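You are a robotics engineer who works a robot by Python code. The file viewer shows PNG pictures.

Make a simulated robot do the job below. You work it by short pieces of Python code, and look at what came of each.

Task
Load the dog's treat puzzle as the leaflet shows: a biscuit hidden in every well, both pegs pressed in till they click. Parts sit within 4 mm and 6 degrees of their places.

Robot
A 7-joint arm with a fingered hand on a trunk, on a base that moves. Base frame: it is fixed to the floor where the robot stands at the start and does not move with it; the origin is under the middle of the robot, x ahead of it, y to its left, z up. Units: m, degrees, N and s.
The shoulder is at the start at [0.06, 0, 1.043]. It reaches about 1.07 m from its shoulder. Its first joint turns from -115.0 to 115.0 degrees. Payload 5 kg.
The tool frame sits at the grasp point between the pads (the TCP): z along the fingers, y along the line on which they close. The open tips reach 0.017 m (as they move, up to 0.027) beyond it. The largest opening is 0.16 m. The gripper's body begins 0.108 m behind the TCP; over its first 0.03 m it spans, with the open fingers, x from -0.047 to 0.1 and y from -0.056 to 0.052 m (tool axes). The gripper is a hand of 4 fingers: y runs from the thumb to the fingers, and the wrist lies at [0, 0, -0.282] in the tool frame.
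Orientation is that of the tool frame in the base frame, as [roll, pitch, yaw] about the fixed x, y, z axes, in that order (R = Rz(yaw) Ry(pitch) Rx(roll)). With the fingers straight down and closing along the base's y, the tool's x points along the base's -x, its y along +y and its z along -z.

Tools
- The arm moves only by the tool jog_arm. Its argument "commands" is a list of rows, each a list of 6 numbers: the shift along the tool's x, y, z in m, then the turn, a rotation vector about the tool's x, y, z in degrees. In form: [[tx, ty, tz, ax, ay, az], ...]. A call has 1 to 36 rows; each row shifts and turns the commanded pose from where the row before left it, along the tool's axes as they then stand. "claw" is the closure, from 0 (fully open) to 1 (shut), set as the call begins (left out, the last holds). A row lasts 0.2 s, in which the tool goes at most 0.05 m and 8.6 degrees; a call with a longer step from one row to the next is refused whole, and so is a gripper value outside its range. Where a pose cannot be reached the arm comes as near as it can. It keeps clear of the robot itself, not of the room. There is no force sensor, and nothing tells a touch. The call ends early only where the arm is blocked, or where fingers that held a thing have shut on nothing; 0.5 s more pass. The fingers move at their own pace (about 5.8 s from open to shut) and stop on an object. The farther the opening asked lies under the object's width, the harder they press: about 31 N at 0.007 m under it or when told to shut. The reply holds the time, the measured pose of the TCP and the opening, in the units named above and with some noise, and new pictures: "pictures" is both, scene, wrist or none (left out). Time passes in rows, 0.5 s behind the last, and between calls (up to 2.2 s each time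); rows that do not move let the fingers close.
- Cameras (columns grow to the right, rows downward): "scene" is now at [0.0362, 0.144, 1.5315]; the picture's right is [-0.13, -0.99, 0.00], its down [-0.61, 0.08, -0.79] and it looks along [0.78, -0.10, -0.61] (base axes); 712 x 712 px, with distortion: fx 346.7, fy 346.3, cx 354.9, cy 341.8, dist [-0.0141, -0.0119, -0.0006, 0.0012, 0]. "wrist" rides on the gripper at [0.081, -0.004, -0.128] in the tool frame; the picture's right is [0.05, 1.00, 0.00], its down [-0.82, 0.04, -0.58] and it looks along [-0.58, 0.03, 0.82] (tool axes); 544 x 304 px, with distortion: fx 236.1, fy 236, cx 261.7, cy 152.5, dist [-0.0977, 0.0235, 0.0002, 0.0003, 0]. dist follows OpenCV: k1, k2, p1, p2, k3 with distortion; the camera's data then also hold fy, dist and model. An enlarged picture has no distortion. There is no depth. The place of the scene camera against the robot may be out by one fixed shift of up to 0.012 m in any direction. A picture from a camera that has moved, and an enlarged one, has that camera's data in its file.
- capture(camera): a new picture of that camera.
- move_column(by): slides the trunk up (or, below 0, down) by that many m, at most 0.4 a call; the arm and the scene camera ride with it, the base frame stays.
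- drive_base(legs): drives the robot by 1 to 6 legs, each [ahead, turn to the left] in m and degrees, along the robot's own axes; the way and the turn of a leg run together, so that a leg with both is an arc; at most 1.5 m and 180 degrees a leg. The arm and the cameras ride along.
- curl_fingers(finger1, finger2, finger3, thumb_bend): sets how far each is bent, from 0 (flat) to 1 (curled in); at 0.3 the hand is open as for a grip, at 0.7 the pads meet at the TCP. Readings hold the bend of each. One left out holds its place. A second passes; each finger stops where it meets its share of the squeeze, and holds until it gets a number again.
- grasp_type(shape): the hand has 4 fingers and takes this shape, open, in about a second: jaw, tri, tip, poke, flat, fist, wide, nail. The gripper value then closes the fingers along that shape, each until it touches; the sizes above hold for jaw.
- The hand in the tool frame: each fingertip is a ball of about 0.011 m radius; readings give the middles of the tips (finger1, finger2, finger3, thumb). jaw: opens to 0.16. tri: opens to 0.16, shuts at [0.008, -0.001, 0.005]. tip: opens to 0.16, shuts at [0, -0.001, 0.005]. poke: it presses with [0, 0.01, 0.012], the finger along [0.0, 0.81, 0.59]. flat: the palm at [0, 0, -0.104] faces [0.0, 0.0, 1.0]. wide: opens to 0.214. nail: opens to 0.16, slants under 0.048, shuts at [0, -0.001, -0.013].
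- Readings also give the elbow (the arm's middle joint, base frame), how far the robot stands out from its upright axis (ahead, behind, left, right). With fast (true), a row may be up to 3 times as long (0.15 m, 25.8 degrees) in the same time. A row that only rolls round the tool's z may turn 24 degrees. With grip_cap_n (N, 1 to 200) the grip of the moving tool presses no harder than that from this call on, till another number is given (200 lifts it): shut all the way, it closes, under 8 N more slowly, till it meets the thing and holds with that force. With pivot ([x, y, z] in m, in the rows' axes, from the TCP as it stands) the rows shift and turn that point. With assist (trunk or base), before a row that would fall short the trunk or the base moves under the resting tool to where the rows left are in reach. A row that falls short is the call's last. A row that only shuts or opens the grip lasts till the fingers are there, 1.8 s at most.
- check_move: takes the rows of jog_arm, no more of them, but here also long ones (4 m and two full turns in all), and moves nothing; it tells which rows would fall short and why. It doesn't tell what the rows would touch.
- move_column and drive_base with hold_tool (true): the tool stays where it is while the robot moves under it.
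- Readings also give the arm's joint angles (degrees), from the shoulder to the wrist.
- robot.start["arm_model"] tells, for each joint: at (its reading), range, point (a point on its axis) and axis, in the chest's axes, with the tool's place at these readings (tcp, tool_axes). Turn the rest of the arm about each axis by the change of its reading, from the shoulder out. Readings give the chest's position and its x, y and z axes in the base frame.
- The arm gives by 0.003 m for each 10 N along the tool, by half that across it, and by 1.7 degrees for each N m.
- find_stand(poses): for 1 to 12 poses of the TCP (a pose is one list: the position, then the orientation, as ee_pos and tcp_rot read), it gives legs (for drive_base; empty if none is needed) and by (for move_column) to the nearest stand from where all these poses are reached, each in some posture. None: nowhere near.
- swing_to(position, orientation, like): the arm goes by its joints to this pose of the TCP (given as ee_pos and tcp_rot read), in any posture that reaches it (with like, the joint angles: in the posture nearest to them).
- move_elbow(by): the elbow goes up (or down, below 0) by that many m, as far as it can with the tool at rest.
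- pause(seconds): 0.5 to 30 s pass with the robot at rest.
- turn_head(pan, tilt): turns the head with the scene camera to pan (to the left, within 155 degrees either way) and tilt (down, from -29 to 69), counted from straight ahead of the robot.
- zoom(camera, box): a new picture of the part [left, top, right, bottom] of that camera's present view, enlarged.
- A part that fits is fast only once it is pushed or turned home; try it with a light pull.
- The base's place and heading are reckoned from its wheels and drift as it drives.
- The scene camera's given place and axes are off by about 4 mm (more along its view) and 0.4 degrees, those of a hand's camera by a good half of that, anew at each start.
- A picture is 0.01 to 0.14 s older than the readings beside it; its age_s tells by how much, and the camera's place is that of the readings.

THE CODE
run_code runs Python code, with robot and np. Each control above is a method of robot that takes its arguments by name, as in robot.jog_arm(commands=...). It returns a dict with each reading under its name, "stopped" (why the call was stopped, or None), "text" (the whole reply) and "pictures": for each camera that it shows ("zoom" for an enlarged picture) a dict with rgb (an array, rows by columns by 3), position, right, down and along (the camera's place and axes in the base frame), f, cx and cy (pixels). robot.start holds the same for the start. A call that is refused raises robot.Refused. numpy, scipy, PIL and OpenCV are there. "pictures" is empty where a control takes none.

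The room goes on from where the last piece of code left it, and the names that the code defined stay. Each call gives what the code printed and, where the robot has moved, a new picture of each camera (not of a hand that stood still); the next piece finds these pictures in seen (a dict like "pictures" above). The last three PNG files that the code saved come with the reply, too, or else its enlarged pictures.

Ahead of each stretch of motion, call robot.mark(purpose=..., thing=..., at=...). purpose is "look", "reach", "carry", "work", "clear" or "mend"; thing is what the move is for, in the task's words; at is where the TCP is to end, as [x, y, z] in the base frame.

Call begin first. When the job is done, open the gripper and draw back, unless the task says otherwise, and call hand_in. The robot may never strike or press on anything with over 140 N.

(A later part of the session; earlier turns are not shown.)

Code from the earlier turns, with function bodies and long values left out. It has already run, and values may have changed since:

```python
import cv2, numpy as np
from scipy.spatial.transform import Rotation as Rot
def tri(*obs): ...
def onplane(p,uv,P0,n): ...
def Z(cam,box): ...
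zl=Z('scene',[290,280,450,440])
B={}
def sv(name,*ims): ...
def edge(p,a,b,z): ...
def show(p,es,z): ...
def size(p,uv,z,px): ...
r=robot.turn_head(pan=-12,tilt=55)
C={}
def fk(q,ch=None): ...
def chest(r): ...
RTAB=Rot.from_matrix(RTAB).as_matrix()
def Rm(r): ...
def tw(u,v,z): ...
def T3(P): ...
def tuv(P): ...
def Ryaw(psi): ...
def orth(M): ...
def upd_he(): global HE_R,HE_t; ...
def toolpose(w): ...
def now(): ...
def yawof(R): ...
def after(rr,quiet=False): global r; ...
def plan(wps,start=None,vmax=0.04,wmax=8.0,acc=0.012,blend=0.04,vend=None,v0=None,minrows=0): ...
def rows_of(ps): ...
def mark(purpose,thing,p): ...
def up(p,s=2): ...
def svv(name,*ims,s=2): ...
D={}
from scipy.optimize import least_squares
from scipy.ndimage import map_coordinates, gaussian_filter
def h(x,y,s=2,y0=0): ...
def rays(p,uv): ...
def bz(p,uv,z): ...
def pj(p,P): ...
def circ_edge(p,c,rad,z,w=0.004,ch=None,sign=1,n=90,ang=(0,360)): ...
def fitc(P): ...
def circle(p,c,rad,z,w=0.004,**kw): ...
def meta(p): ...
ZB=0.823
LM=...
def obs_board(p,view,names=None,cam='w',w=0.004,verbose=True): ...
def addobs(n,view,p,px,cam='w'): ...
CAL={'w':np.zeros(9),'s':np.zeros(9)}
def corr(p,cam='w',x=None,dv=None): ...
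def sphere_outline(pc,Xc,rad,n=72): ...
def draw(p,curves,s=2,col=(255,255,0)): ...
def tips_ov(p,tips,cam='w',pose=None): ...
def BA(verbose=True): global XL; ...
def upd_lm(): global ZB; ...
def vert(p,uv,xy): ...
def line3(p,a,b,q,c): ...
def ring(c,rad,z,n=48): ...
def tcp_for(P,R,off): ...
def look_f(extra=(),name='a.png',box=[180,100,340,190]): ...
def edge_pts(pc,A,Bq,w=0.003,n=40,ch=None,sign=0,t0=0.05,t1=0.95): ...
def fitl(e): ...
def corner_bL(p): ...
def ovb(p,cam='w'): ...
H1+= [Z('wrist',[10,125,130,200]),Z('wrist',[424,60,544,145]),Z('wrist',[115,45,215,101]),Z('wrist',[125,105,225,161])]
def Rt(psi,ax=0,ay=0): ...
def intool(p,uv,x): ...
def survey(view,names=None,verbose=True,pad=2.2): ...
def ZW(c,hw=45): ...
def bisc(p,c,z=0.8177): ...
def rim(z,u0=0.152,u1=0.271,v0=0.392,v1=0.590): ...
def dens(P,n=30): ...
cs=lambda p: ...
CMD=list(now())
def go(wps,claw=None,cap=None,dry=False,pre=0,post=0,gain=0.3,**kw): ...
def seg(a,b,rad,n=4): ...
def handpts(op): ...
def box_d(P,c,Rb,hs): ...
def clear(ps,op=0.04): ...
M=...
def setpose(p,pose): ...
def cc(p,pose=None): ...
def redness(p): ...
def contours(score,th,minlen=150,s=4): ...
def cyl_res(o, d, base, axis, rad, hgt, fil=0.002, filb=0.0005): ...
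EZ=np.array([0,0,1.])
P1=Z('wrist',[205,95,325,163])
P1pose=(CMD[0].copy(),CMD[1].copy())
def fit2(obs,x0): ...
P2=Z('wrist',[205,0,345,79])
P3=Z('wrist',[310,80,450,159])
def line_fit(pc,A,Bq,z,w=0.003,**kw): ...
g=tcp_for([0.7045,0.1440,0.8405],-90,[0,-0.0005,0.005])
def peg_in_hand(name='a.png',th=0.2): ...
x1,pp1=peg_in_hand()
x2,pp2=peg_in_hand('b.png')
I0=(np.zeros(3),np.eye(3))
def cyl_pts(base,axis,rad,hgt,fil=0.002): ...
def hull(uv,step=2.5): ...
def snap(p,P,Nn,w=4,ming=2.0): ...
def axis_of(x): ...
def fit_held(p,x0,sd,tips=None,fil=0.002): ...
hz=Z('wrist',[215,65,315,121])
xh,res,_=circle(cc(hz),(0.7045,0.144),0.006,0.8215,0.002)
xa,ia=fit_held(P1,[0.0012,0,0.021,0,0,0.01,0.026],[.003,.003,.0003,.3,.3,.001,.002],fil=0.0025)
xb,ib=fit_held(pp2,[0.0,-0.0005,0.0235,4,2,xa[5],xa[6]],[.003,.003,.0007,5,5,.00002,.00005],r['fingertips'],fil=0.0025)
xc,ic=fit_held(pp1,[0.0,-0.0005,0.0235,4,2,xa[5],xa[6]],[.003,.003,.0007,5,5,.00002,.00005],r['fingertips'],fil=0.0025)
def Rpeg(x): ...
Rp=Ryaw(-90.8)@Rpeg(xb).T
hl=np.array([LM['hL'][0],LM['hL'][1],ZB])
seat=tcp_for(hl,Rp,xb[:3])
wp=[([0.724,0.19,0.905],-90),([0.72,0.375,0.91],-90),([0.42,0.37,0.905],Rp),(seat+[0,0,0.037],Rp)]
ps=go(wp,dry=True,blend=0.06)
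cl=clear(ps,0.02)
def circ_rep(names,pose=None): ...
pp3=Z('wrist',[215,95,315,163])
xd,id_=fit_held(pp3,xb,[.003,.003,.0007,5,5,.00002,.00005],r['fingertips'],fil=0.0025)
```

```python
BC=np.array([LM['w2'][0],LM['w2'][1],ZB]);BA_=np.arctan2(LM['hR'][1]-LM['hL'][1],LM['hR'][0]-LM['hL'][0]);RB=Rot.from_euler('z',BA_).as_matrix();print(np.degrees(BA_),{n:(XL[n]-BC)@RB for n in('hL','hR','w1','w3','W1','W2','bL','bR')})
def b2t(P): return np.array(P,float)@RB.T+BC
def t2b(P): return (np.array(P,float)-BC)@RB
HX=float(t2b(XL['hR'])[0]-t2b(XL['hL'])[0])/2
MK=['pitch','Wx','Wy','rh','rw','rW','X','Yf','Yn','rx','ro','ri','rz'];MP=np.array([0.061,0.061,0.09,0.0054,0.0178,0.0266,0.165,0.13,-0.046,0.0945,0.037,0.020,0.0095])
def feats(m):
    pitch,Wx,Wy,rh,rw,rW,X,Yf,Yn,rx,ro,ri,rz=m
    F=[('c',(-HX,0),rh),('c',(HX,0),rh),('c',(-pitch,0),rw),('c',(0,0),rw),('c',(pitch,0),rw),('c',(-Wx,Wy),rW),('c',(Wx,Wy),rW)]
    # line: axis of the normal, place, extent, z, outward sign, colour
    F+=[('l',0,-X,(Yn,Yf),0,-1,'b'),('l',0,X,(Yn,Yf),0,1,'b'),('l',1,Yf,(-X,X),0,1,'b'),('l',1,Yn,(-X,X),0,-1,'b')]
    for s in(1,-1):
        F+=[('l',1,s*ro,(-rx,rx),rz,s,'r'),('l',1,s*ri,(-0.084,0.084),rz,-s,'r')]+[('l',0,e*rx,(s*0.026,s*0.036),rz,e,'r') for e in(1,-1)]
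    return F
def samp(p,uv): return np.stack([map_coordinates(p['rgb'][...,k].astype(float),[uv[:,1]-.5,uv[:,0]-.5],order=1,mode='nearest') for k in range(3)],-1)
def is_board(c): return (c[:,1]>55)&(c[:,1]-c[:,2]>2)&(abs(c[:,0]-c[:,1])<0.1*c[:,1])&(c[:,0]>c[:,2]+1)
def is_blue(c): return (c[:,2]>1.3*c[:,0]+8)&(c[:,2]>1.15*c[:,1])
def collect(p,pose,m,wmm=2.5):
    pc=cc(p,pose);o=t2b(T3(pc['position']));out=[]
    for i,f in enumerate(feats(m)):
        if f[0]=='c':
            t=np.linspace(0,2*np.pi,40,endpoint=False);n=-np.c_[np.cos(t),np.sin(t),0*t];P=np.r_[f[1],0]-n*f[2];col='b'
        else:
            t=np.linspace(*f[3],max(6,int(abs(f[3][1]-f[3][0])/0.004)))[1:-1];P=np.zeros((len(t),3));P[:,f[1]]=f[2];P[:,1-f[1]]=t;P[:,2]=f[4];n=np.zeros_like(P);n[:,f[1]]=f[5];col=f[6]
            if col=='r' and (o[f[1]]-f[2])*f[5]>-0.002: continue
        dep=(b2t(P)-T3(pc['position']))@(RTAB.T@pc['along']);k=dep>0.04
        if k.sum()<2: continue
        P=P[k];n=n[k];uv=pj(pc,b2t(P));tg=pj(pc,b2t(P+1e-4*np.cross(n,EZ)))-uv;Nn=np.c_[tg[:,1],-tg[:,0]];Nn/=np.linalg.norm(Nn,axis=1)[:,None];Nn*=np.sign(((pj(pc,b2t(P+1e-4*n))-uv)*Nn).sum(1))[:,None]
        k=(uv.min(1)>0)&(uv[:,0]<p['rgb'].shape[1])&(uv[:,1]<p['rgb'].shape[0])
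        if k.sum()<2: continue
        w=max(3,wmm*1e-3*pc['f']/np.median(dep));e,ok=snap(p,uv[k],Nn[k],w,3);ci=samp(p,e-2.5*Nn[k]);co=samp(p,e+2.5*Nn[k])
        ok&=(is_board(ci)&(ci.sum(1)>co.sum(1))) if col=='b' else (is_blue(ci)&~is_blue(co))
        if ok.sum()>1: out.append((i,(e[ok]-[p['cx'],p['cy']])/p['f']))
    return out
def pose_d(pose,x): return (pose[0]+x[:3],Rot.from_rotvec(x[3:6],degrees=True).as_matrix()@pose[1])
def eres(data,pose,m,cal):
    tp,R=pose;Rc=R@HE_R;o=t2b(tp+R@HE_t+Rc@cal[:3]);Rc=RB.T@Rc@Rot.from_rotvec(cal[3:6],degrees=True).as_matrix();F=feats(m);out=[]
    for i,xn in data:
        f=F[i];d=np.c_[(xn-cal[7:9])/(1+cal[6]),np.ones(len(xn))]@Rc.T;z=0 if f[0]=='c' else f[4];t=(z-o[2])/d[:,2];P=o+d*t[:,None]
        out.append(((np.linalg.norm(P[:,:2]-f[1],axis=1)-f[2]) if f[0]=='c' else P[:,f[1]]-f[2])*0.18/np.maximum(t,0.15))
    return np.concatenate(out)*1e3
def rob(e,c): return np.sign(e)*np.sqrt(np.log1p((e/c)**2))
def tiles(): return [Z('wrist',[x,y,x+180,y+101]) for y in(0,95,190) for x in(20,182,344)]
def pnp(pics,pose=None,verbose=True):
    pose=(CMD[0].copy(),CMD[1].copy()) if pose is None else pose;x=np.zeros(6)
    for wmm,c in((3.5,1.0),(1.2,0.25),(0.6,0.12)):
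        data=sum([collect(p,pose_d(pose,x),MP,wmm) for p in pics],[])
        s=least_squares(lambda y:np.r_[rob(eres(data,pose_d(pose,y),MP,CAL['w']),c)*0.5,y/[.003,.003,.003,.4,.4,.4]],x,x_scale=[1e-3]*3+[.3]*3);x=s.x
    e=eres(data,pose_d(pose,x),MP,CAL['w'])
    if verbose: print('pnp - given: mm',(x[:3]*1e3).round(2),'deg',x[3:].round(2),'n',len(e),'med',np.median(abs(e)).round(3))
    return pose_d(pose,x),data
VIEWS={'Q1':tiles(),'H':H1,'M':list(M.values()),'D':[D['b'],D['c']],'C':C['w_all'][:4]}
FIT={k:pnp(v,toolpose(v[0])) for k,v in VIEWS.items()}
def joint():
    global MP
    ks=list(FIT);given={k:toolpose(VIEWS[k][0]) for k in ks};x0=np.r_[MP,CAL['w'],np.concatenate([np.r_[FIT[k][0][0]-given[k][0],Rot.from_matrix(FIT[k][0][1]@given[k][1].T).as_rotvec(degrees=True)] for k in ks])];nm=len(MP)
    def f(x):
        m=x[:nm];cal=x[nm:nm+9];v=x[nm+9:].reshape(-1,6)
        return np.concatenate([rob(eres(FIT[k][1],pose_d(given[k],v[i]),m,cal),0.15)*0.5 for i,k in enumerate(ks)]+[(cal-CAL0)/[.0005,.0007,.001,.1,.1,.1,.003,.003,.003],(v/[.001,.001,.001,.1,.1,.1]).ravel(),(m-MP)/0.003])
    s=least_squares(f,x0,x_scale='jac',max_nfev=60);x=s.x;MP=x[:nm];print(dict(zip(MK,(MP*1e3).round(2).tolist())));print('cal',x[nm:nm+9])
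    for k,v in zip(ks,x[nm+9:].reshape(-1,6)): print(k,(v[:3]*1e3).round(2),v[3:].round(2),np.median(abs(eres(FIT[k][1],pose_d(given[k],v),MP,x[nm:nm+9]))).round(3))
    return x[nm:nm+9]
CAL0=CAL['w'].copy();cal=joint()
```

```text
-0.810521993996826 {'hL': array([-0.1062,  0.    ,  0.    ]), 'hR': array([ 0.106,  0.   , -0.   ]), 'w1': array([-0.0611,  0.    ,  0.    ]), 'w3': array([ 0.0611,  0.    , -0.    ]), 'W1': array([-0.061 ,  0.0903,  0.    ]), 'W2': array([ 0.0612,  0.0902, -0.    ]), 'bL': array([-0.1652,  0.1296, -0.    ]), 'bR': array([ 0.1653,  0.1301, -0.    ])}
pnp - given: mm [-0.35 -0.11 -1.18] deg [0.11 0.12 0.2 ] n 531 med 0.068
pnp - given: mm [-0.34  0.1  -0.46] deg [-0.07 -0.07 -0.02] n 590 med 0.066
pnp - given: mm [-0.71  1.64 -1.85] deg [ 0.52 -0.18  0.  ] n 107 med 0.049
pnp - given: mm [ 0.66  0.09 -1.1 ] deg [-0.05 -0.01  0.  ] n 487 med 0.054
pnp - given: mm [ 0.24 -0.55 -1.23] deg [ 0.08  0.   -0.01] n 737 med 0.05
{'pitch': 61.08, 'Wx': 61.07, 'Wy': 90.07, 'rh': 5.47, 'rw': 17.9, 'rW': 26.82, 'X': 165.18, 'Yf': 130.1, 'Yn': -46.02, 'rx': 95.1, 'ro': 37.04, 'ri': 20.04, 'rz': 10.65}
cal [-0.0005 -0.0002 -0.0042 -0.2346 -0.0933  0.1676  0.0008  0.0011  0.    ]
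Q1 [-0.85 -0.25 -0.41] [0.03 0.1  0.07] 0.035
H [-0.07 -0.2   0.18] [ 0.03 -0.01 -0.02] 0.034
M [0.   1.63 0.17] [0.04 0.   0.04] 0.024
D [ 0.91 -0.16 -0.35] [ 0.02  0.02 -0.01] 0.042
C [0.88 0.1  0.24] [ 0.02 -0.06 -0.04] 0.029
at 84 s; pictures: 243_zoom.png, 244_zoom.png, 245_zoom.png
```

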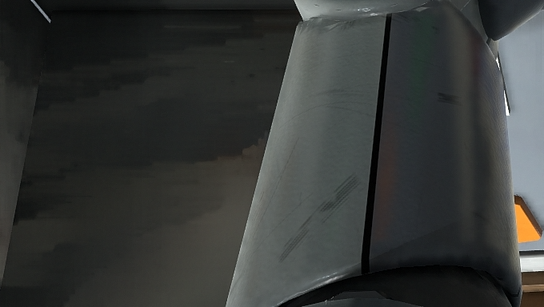

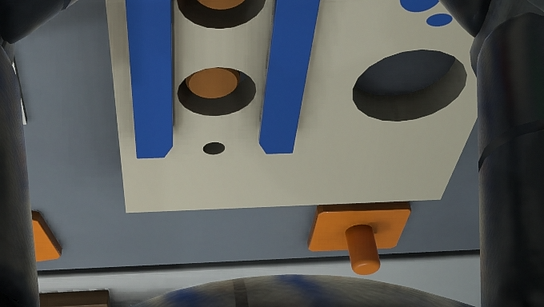

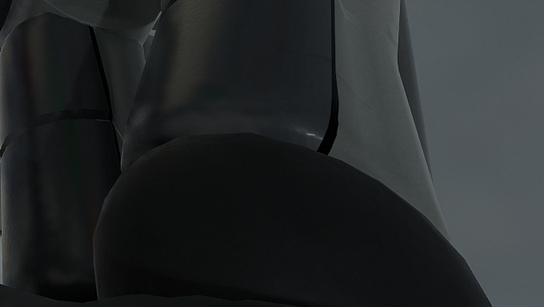

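```python
CAL['w']=cal.copy()
xa,ia=fit_held(P1,[0.0012,0,0.021,0,0,0.01,0.026],[.003,.003,.0003,.3,.3,.001,.002],fil=0.0025)
HS=[.003,.003,.0007,5,5,.00002,.00005]
xd,id_=fit_held(pp3,np.r_[xb[:5],xa[5:]],HS,r['fingertips'],fil=0.0025)
true,_=pnp(VIEWS['Q1'])
CMD[0]=true[0].copy()
Rp=Ryaw(-90.8)@Rpeg(xd).T;hl=b2t([-HX,0,0]);seat=tcp_for(hl,Rp,xd[:3])
go([(seat+[0,0,0.0175],Rp)],vmax=0.01,gain=0)
def peg_state(x0,hole,name='a.png'):
    true,_=pnp(tiles());p=Z('wrist',[215,95,315,163]);x,im=fit_held(p,x0,HS,r['fingertips'],fil=0.0025);sv(name,im)
    e=true[0]+true[1]@x[:3]-hole;ax=true[1]@axis_of(x)
    print('base-hole mm',(e*1e3).round(2),'lean deg',np.degrees(ax[:2]).round(1),'tip',((e-ax*0.012)*1e3).round(2));return true,x,e,ax
true,xe,e,ax=peg_state(xd,hl)
```

```text
[ 0.0008 -0.      0.021   0.0763  0.0003  0.0103  0.0255] res 0.04 n 220
[-0.0009 -0.0004  0.0234  4.471   1.7879  0.0103  0.0255] res 0.036 n 123
pnp - given: mm [-1.47 -0.64  0.08] deg [-0.32 -0.05  0.25] n 536 med 0.034
t 84.8 p [0.3677 0.3641 0.8658] yaw/tilt [-90.54  -1.73   4.53] open 0.0168 q [-14.0, 51.0, -9.7, 112.2, 18.4, 16.0, -18.6] chest 1.2929 stopped None ["joints allow a turn about the tool's z of: [240.0, -220.0]"]
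   err mm [-0.7  1.6  0.3] deg [0.07 0.1  0.27]
pnp - given: mm [0.76 1.41 0.4 ] deg [0.1  0.01 0.26] n 499 med 0.044
[-0.0009 -0.0005  0.0235  4.7264  1.3685  0.0103  0.0255] res 0.037 n 124
base-hole mm [ 0.77  1.43 17.87] lean deg [-0.4  0.2] tip [0.85 1.39 5.87]
at 85 s; pictures: scene, wrist, a.png
```

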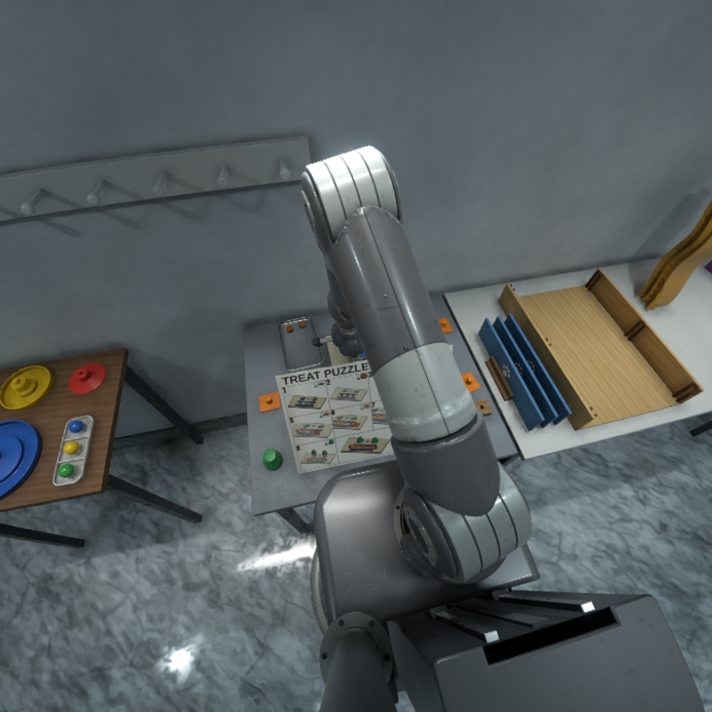

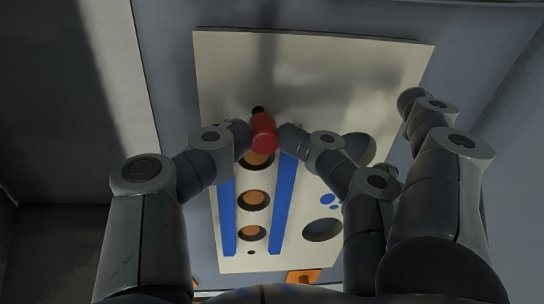

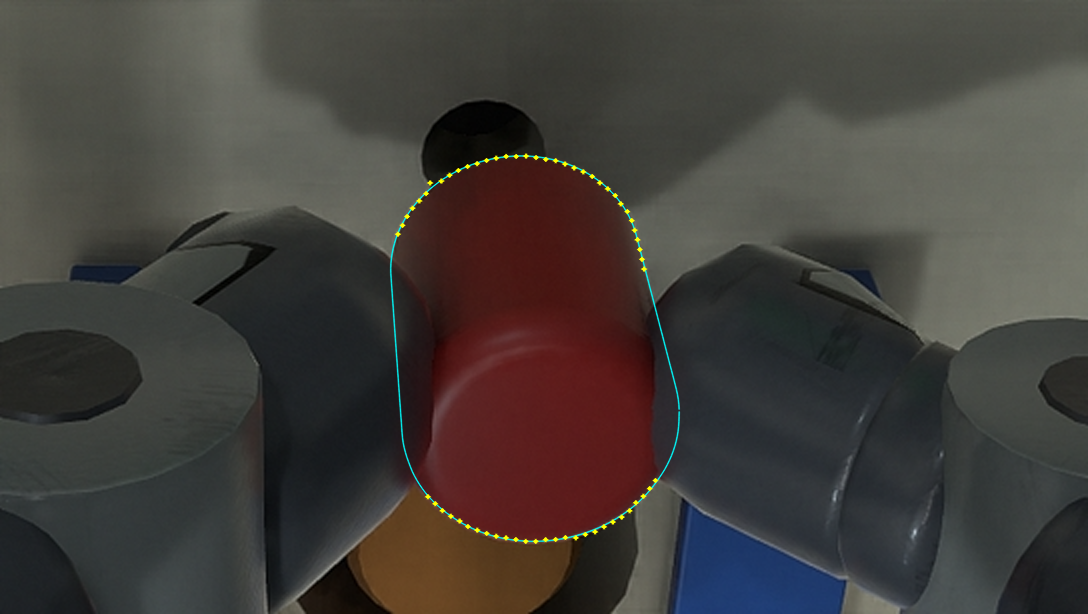

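```python
go([(CMD[0]+[-0.0006,-0.0011,-0.0045],CMD[1])],vmax=0.002,gain=0)
true,xe,e,ax=peg_state(xd,hl)
```

```text
t 85.8 p [0.3683 0.3624 0.864 ] yaw/tilt [-90.7   -1.8    4.57] open 0.0168 q [-13.8, 51.4, -9.4, 112.2, 18.6, 15.5, -18.5] chest 1.293 stopped None ["joints allow a turn about the tool's z of: [240.0, -220.0]"]
   err mm [0.5 1.  3. ] deg [0.12 0.04 0.11]
pnp - given: mm [0.95 0.89 1.35] deg [0.11 0.03 0.26] n 488 med 0.043
[-0.0011 -0.0005  0.0234  5.0674  1.2008  0.0103  0.0255] res 0.042 n 122
base-hole mm [ 0.55 -0.22 14.34] lean deg [-0.5  0.5] tip [ 0.66 -0.32  2.34]
at 86 s; pictures: scene, wrist, a.png
```

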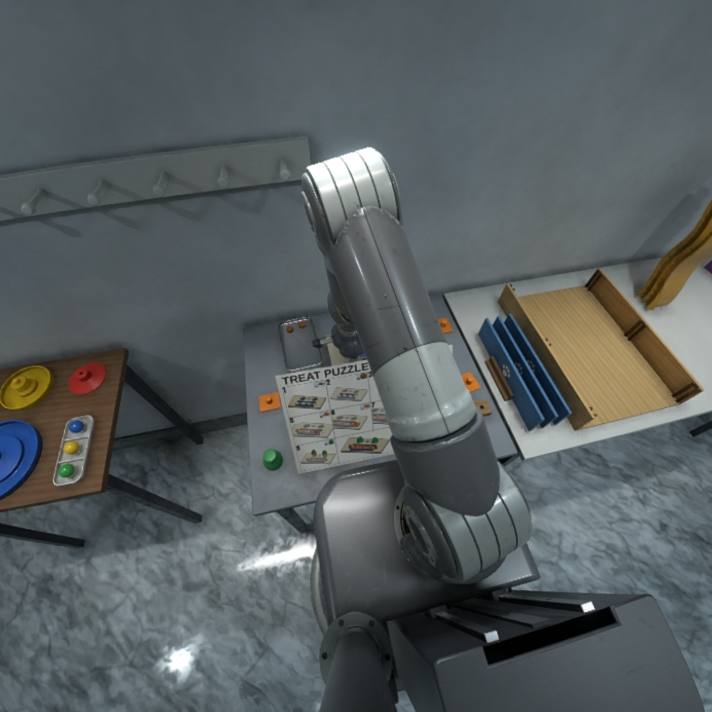

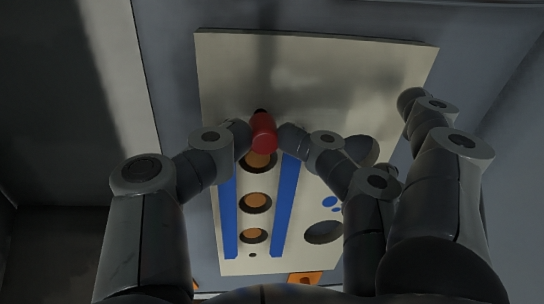

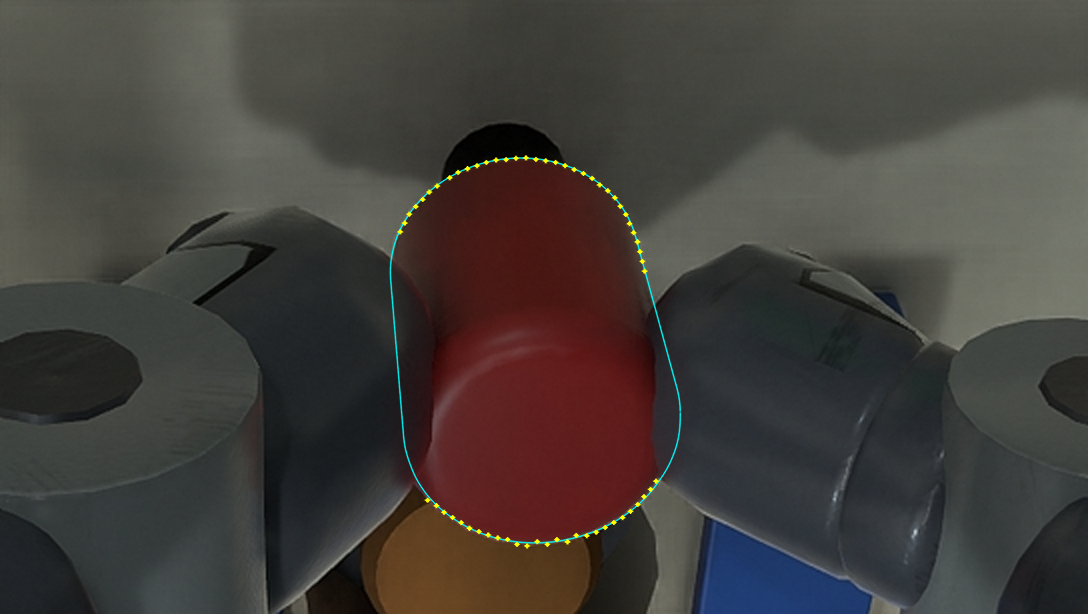

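```python
mark('work','peg',seat)
go([(CMD[0]+[-0.0005,0,-0.002],CMD[1]),(CMD[0]+[-0.0005,0,-0.006],CMD[1])],vmax=0.002,gain=0)
true,xe,e,ax=peg_state(xd,hl);print(r['fingertips'])
```

```text
t 86.7 p [0.3676 0.3612 0.8629] yaw/tilt [-90.62  -1.92   4.69] open 0.017 q [-14.0, 51.6, -9.4, 112.2, 18.8, 15.1, -18.3] chest 1.2937 stopped None ["joints allow a turn about the tool's z of: [240.0, -220.0]"]
   err mm [ 0.3 -0.3  7.9] deg [ 0.24 -0.08  0.17]
pnp - given: mm [0.33 0.54 6.42] deg [ 0.3  -0.07  0.21] n 488 med 0.05
[-0.002  -0.0002  0.0234  4.5974 -0.0619  0.0103  0.0255] res 0.037 n 121
base-hole mm [ 0.41 -0.24 13.48] lean deg [-1.9 -0.1] tip [ 0.81 -0.21  1.49]
[[0.0309, 0.0952, 0.0043], [-0.0001, 0.0172, 0.0047], [-0.0299, 0.0949, 0.0049], [-0.0004, -0.0188, 0.0031]]
at 87 s; pictures: scene, wrist, a.png
```

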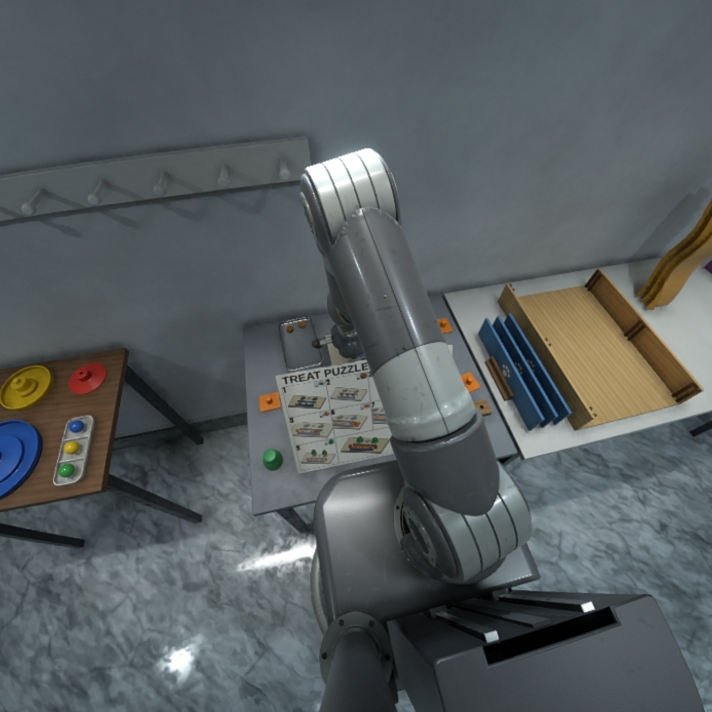

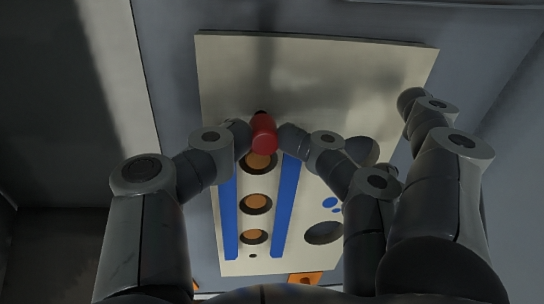

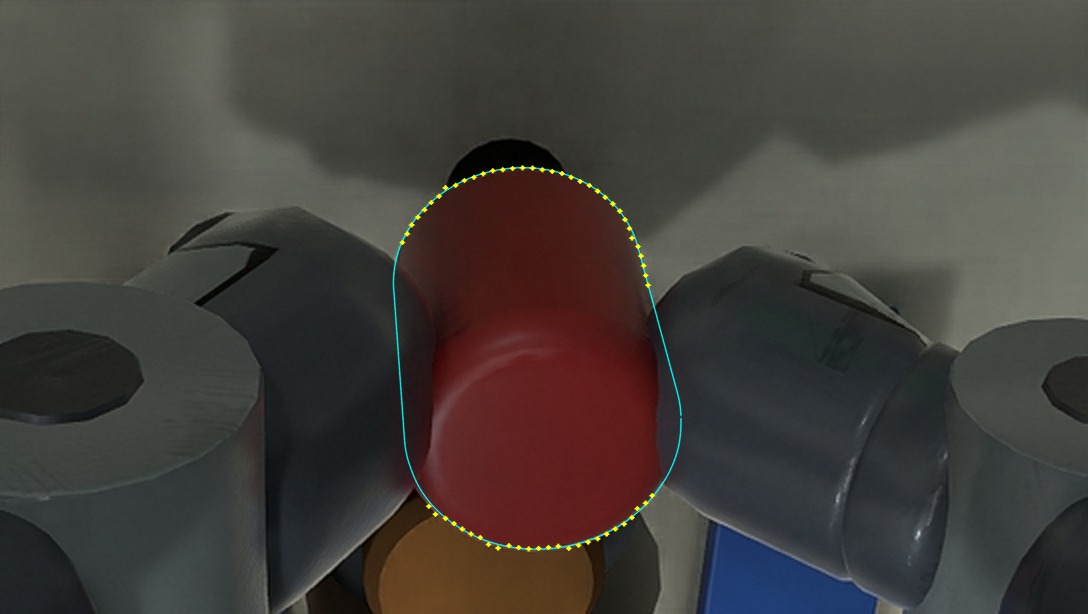

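```python
pc2=cc(P2,P1pose);pc1=cc(P1,P1pose);pc3=cc(P3,P1pose)
for zb in(0.8165,0.818,0.8215):
    a=bz(pc2,[h(248,40),h(813,93)],zb);b=bz(pc1,[h(745,504)],zb)[0];print(zb,'holder',np.linalg.norm(a[1]-a[0]),np.linalg.norm(b-a[1]),'bottom',vert(pc2,h(272,24),a[0]),vert(pc2,h(772,73),a[1]))
    a=bz(cs(B['sl3']),[(352,644),(644,501)],zb);print('   scene length',np.linalg.norm(a[1]-a[0]),vert(cs(B['sl3']),(341,681),a[0]))
for z in(0.8065,0.8085,0.8105):
    a=bz(pc3,[h(238,779,2,614),h(764,711,2,614),h(790,737,2,614),h(686,1106,2,614),h(659,1127,2,614),h(207,806,2,614)],z)
    print(z,'slider',np.linalg.norm(a[2]-a[5]),np.linalg.norm(a[4]-a[1]),vert(pc3,h(221,757,2,614),a[0]))
a=bz(cs(B['sl1']),[(223,333),(305,487),(432,241),(218,347)],0.8085);print('slider scene',np.linalg.norm(a[1]-a[0]),np.linalg.norm(a[2]-a[3]))
a=bz(cs(zl),[(94,180),(437,39)],ZB);print('board in that scene view',np.linalg.norm(a[1]-a[0]))
ic=Z('scene',[400,358,420,378]);sv('a.png',ic)
```

```text
0.8165 holder 0.04482758693184779 0.10107740348237498 bottom [0.6288 0.1245 0.7921] [0.6302 0.1695 0.7956]
   scene length 0.09936464486192646 [0.6176 0.1282 0.7996]
0.818 holder 0.04439962727640639 0.1001124385193267 bottom [0.6288 0.1246 0.7939] [0.6301 0.1692 0.7973]
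   scene length 0.09920592421751001 [0.6166 0.1275 0.8011]
0.8215 holder 0.043401054747043075 0.09786085360554755 bottom [0.6286 0.125  0.7979] [0.6299 0.1685 0.8012]
   scene length 0.09883557604720504 [0.6145 0.1259 0.8047]
0.8065 slider 0.05923450586565656 0.051729288359120634 [0.6879 0.2039 0.8003]
0.8085 slider 0.058525623526494513 0.0511102238729854 [0.6871 0.2031 0.8024]
0.8105 slider 0.057816741187332474 0.05049115938685006 [0.6863 0.2024 0.8044]
slider scene 0.05144815148835674 0.05901035721198344
board in that scene view 0.328615836472976
at 87 s; pictures: a.png
```

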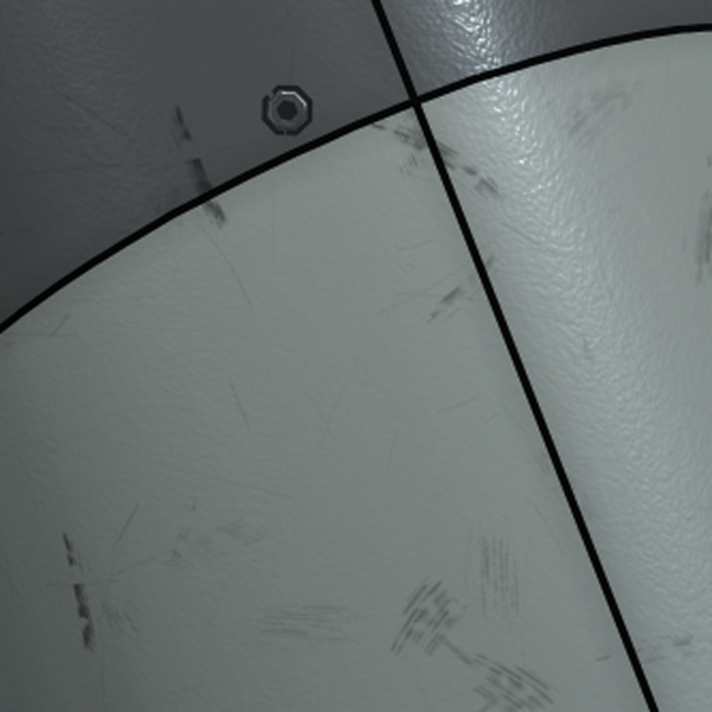

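```python
xa,ia=fit_held(P1,[-0.0009,0,0.0242,0,0,0.0105,0.026],[.003,.003,.0001,.3,.3,.001,.002],fil=0.0025)
xd,id_=fit_held(pp3,np.r_[-0.0026,-0.0004,0.0266,4.5,1.5,xa[5:]],HS,r['fingertips'],fil=0.0025)
mark('mend','peg',seat)
go([(CMD[0]+[0,0,0.008],CMD[1]),(CMD[0]+[-0.0017,0.0003,0.0085],CMD[1])],vmax=0.004,gain=0)
x0=xd.copy();x0[2]=0.0262
true,xe,e,ax=peg_state(x0,hl);print(r['fingertips'])
```

```text
[-0.001   0.0001  0.0242  0.0736  0.0045  0.0105  0.026 ] res 0.04 n 220
[-0.0026 -0.0004  0.0266  4.5946  1.7143  0.0105  0.026 ] res 0.032 n 122
t 87.6 p [0.3669 0.3628 0.8631] yaw/tilt [-90.55  -1.73   4.49] open 0.017 q [-14.2, 51.2, -9.6, 112.3, 18.6, 15.6, -18.2] chest 1.2929 stopped None ["joints allow a turn about the tool's z of: [240.0, -220.0]"]
   err mm [ 1.4  1.  -0.4] deg [0.04 0.1  0.26]
pnp - given: mm [ 0.81  0.19 -0.21] deg [ 0.09 -0.    0.25] n 484 med 0.049
[-0.0026 -0.0004  0.0263  4.3367  0.9661  0.0105  0.026 ] res 0.048 n 122
base-hole mm [-0.19 -0.3  12.54] lean deg [-0.8 -0.2] tip [-0.02 -0.25  0.54]
[[0.0309, 0.0952, 0.0043], [-0.0001, 0.0172, 0.0047], [-0.0299, 0.0949, 0.0049], [-0.0004, -0.0188, 0.0031]]
at 88 s; pictures: scene, wrist, a.png
```

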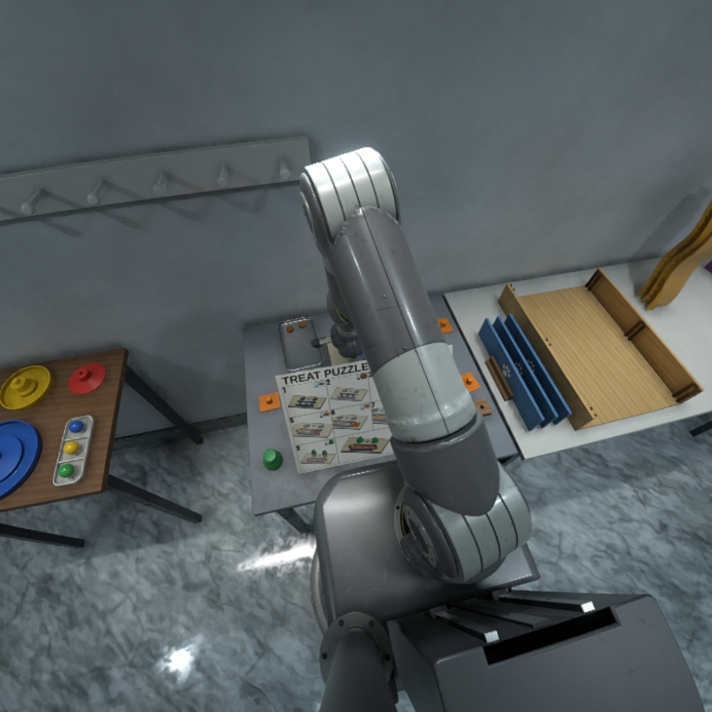

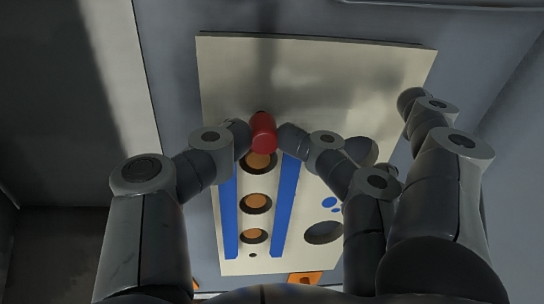

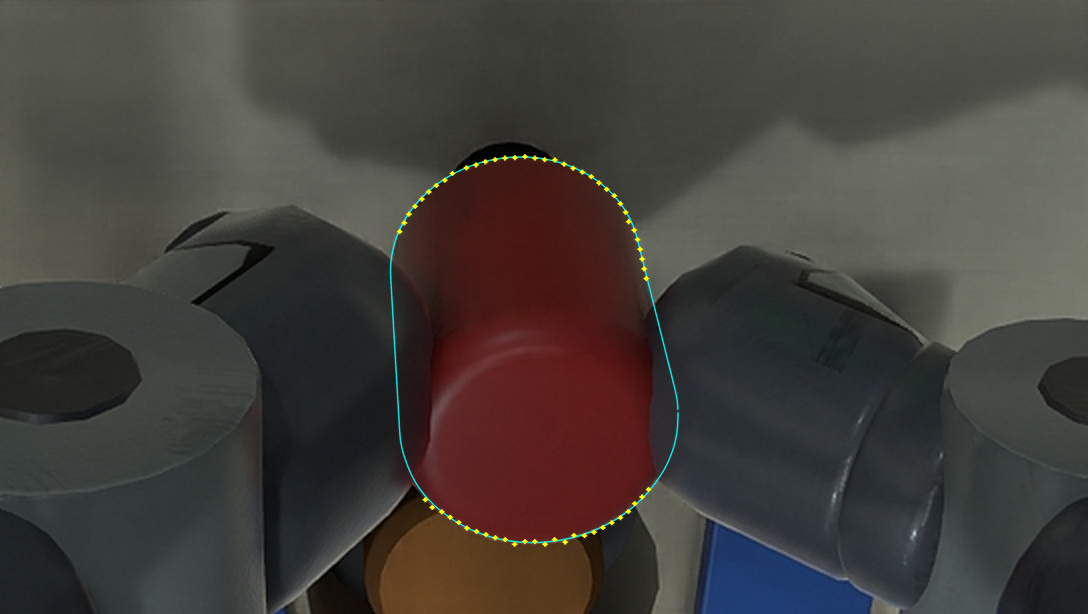

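```python
seat=tcp_for(hl,CMD[1],xe[:3]);mark('work','peg',seat)
go([(CMD[0]+[0,0.0001,-0.006],CMD[1])],vmax=0.002,gain=0)
true,xe,e,ax=peg_state(x0,hl)
```

```text
t 88.7 p [0.3662 0.3629 0.8586] yaw/tilt [-90.47  -1.73   4.52] open 0.017 q [-13.9, 51.9, -9.2, 112.1, 18.8, 15.0, -18.2] chest 1.2931 stopped None ["joints allow a turn about the tool's z of: [240.0, -220.0]"]
   err mm [0.7 1.1 1.1] deg [0.07 0.1  0.34]
pnp - given: mm [1.19 0.   0.89] deg [0.13 0.02 0.24] n 476 med 0.05
[-0.0026 -0.0003  0.0263  3.8824  1.5244  0.0105  0.026 ] res 0.046 n 123
base-hole mm [ 0.25 -0.26  7.63] lean deg [-0.3 -0.7] tip [ 0.3  -0.11 -4.37]
at 89 s; pictures: scene, wrist, a.png
```

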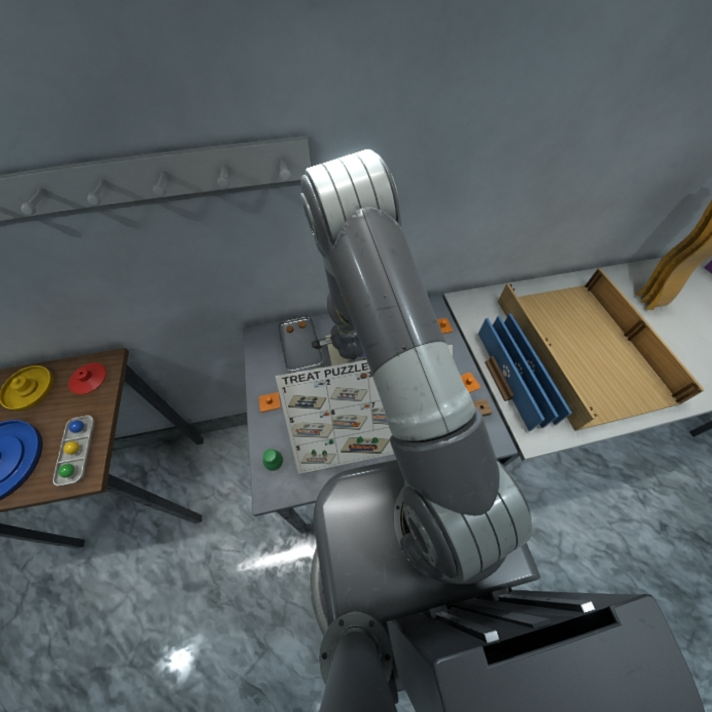

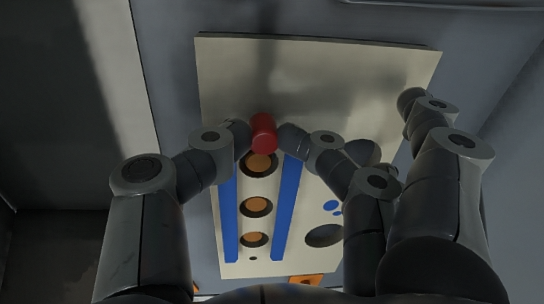

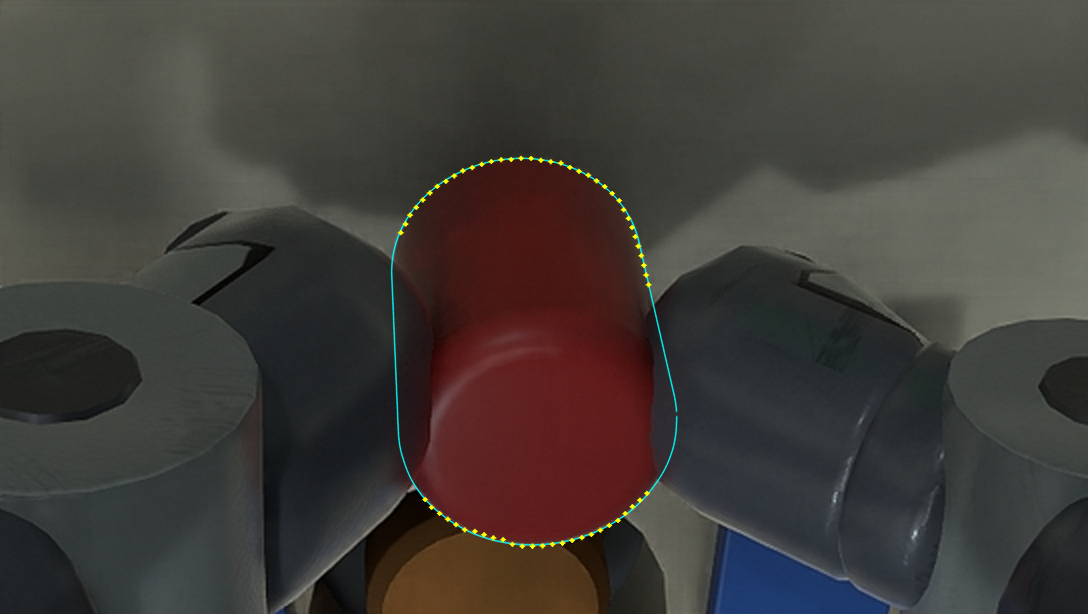

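```python
go([(CMD[0]+[0.0003,0,-0.0155],CMD[1])],vmax=0.003,gain=0)
def peg_height(hole,name='a.png'):
    # the peg stands in the hole: fit only its height (and lean)
    true,_=pnp(tiles());p=Z('wrist',[215,95,315,163]);x,im=fit_held(p,xe,[.003,.003,.0007,5,5,.00002,.00005],r['fingertips'],fil=0.0025);sv(name,im)
    o=T3(cc(p,true)['position']);b=true[0]+true[1]@x[:3];d=b-o;t=((hole-o)[:2]@d[:2])/(d[:2]@d[:2]);print('gap under the head mm',((o+t*d-hole)*1e3).round(2));return true,x
true,xf=peg_height(hl);print(r['fingertips'])
```

```text
t 90.1 p [0.3681 0.3615 0.8483] yaw/tilt [-90.61  -1.82   4.65] open 0.017 q [-13.4, 53.3, -8.7, 111.3, 19.0, 14.1, -18.1] chest 1.2937 stopped None ["joints allow a turn about the tool's z of: [240.0, -230.0]"]
   err mm [ 2.2 -0.3  6.3] deg [0.2  0.01 0.19]
pnp - given: mm [2.   0.14 4.94] deg [-0.11  0.47  0.18] n 205 med 0.036
[-0.0025 -0.0002  0.0261  3.9351  2.8128  0.0105  0.026 ] res 0.042 n 124
gap under the head mm [ 0.06 -0.33 -2.15]
[[0.0309, 0.0952, 0.0043], [-0.0001, 0.0172, 0.0047], [-0.0299, 0.0949, 0.0049], [-0.0004, -0.0188, 0.0031]]
at 90 s; pictures: scene, wrist, a.png
```

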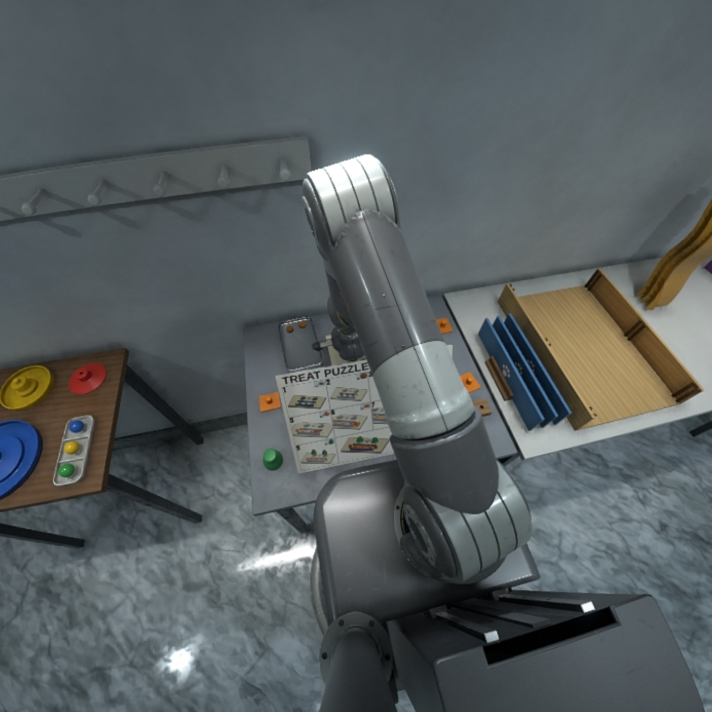

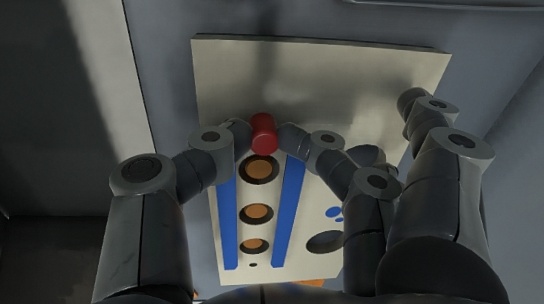

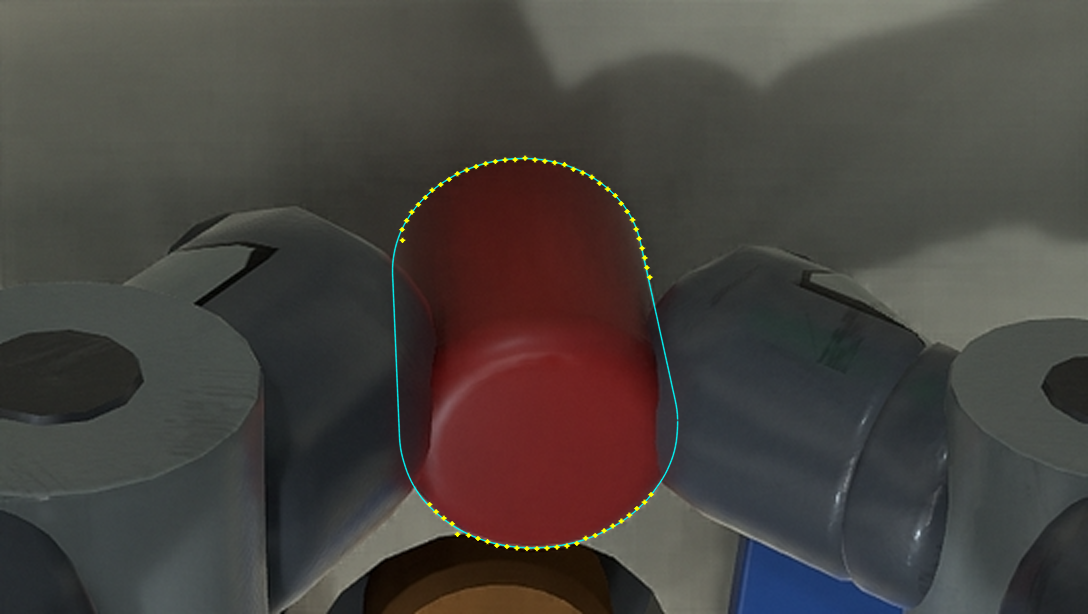

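```python
def truepose(verbose=True):
    t,_=pnp(tiles(),now(),verbose)
    if verbose: print('true',t[0],'true-cmd mm',((t[0]-CMD[0])*1e3).round(2),'deg',Rot.from_matrix(t[1]@CMD[1].T).as_rotvec(degrees=True).round(2))
    return t
def peg_height(hole,name='a.png'):
    true=truepose();p=Z('wrist',[215,95,315,163]);x,im=fit_held(p,xe,[.003,.003,.0007,5,5,.00002,.00005],r['fingertips'],fil=0.0025);sv(name,im)
    o=T3(cc(p,true)['position']);b=true[0]+true[1]@x[:3];d=b-o;t=((hole-o)[:2]@d[:2])/(d[:2]@d[:2]);print('gap under the head mm',((o+t*d-hole)*1e3).round(2),'lean',np.degrees((true[1]@axis_of(x))[:2]).round(1));return true,x
true,xf=peg_height(hl)
dz=true[0][2]-CMD[0][2]
go([(CMD[0]+[0.0005,0,dz+0.001+0.002],CMD[1])],vmax=0.003,gain=0)
true2,xf2=peg_height(hl,'b.png')
```

```text
pnp - given: mm [-0.7   0.64  0.44] deg [ 0.03 -0.02  0.07] n 484 med 0.05
true [0.3674 0.3622 0.8488] true-cmd mm [1.53 0.32 6.78] deg [ 0.23 -0.01  0.26]
[-0.0025 -0.0002  0.0261  3.9457  2.8111  0.0105  0.026 ] res 0.045 n 124
gap under the head mm [-0.01  0.04 -0.62] lean [ 1.  -0.8]
t 91.1 p [0.3677 0.3629 0.8499] yaw/tilt [-90.53  -1.72   4.47] open 0.0168 q [-13.3, 52.9, -8.7, 111.5, 18.8, 14.4, -18.3] chest 1.2935 stopped None ["joints allow a turn about the tool's z of: [240.0, -220.0]"]
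   err mm [ 1.4  1.  -1.8] deg [0.01 0.11 0.28]
pnp - given: mm [ 0.02 -0.66  0.  ] deg [-0.02 -0.05  0.  ] n 482 med 0.05
true [0.3677 0.3622 0.8499] true-cmd mm [ 1.39  0.39 -1.83] deg [-0.01  0.06  0.28]
[-0.0018 -0.0004  0.0262  3.2085  2.5261  0.0105  0.026 ] res 0.036 n 124
gap under the head mm [ 0.01 -0.07 -0.15] lean [ 0.8 -1.3]
at 91 s; pictures: scene, wrist, a.png, b.png
```

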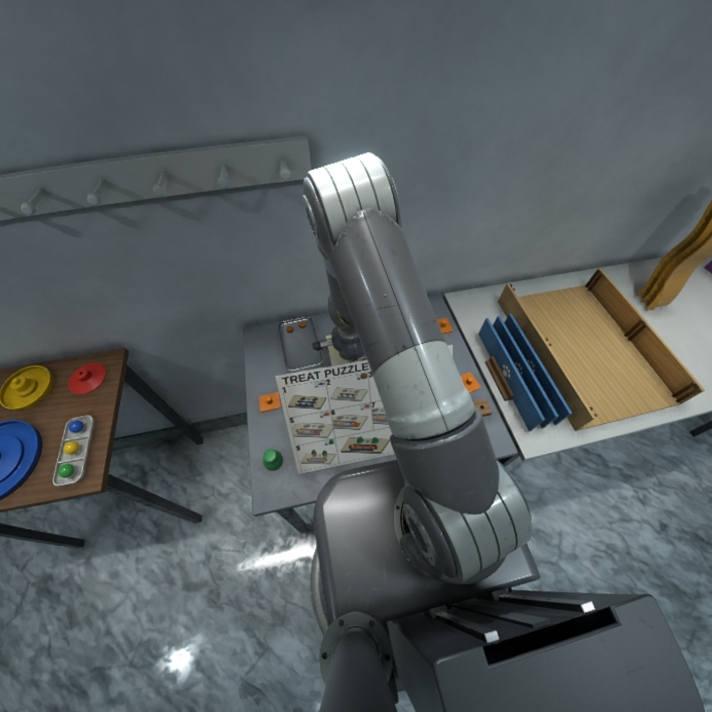

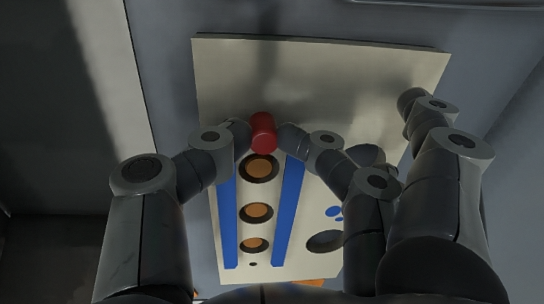

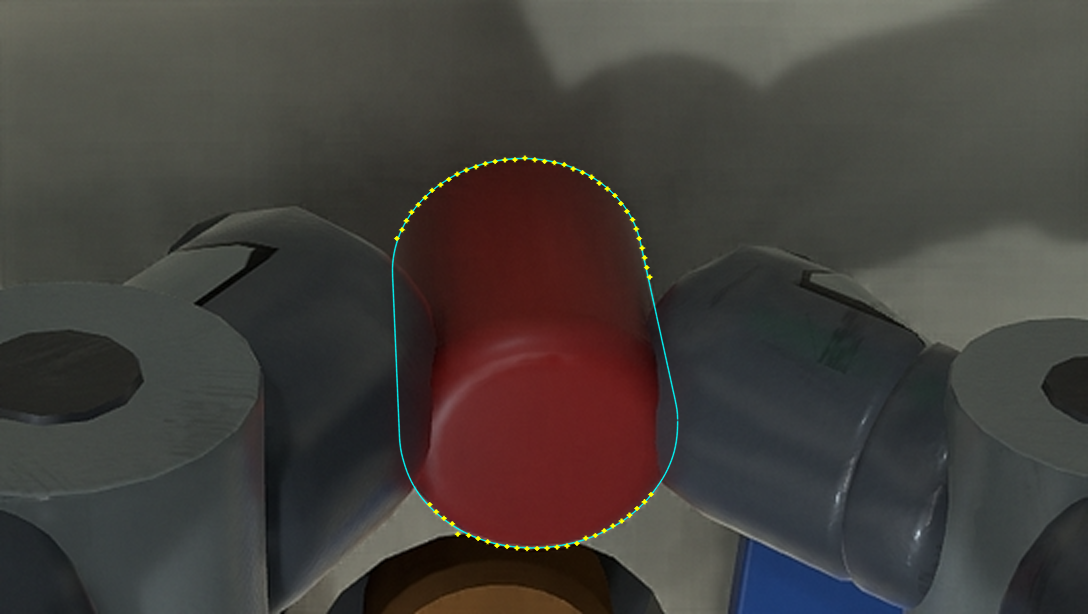

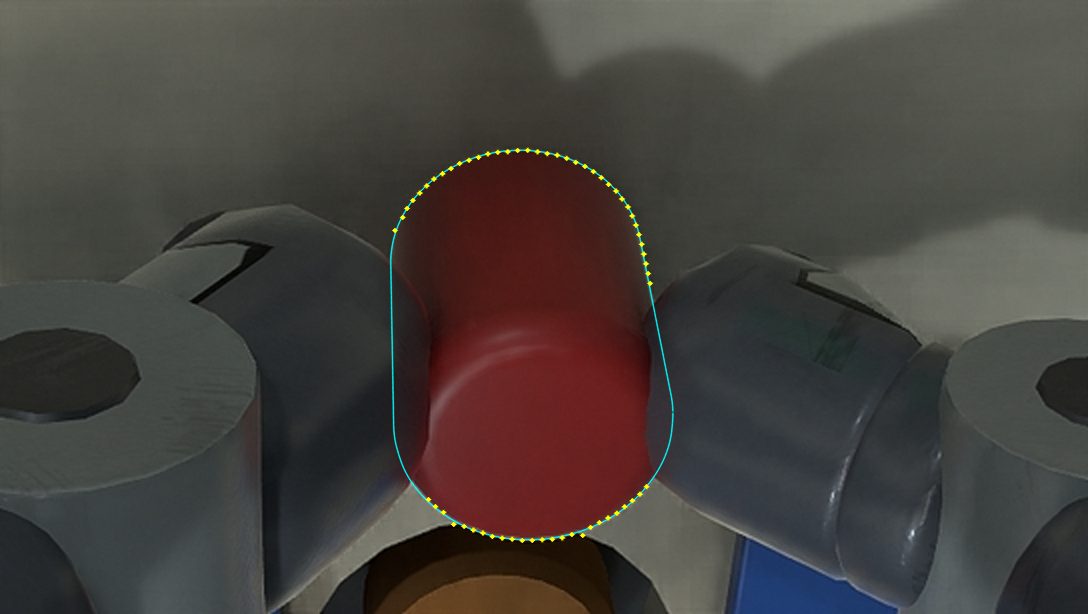

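```python
go([(CMD[0]+[0.0006,0.0002,0.0011],CMD[1])],vmax=0.003,gain=0)
true2,xf2=peg_height(hl,'b.png')
```

```text
t 91.6 p [0.3671 0.3628 0.8519] yaw/tilt [-90.62  -1.65   4.48] open 0.0168 q [-13.3, 52.7, -8.7, 111.6, 18.8, 14.5, -18.2] chest 1.2938 stopped None ["joints allow a turn about the tool's z of: [240.0, -220.0]"]
   err mm [ 0.1  0.8 -0.9] deg [0.03 0.19 0.19]
pnp - given: mm [ 0.6  -0.53 -0.33] deg [-0.02 -0.08  0.05] n 480 med 0.047
true [0.3677 0.3623 0.8516] true-cmd mm [ 0.73  0.29 -1.27] deg [0.   0.11 0.24]
[-0.0018 -0.0005  0.0262  3.2214  2.3083  0.0105  0.026 ] res 0.033 n 125
gap under the head mm [ 0.02 -0.09  1.4 ] lean [ 0.6 -1.3]
at 92 s; pictures: scene, wrist, b.png
```

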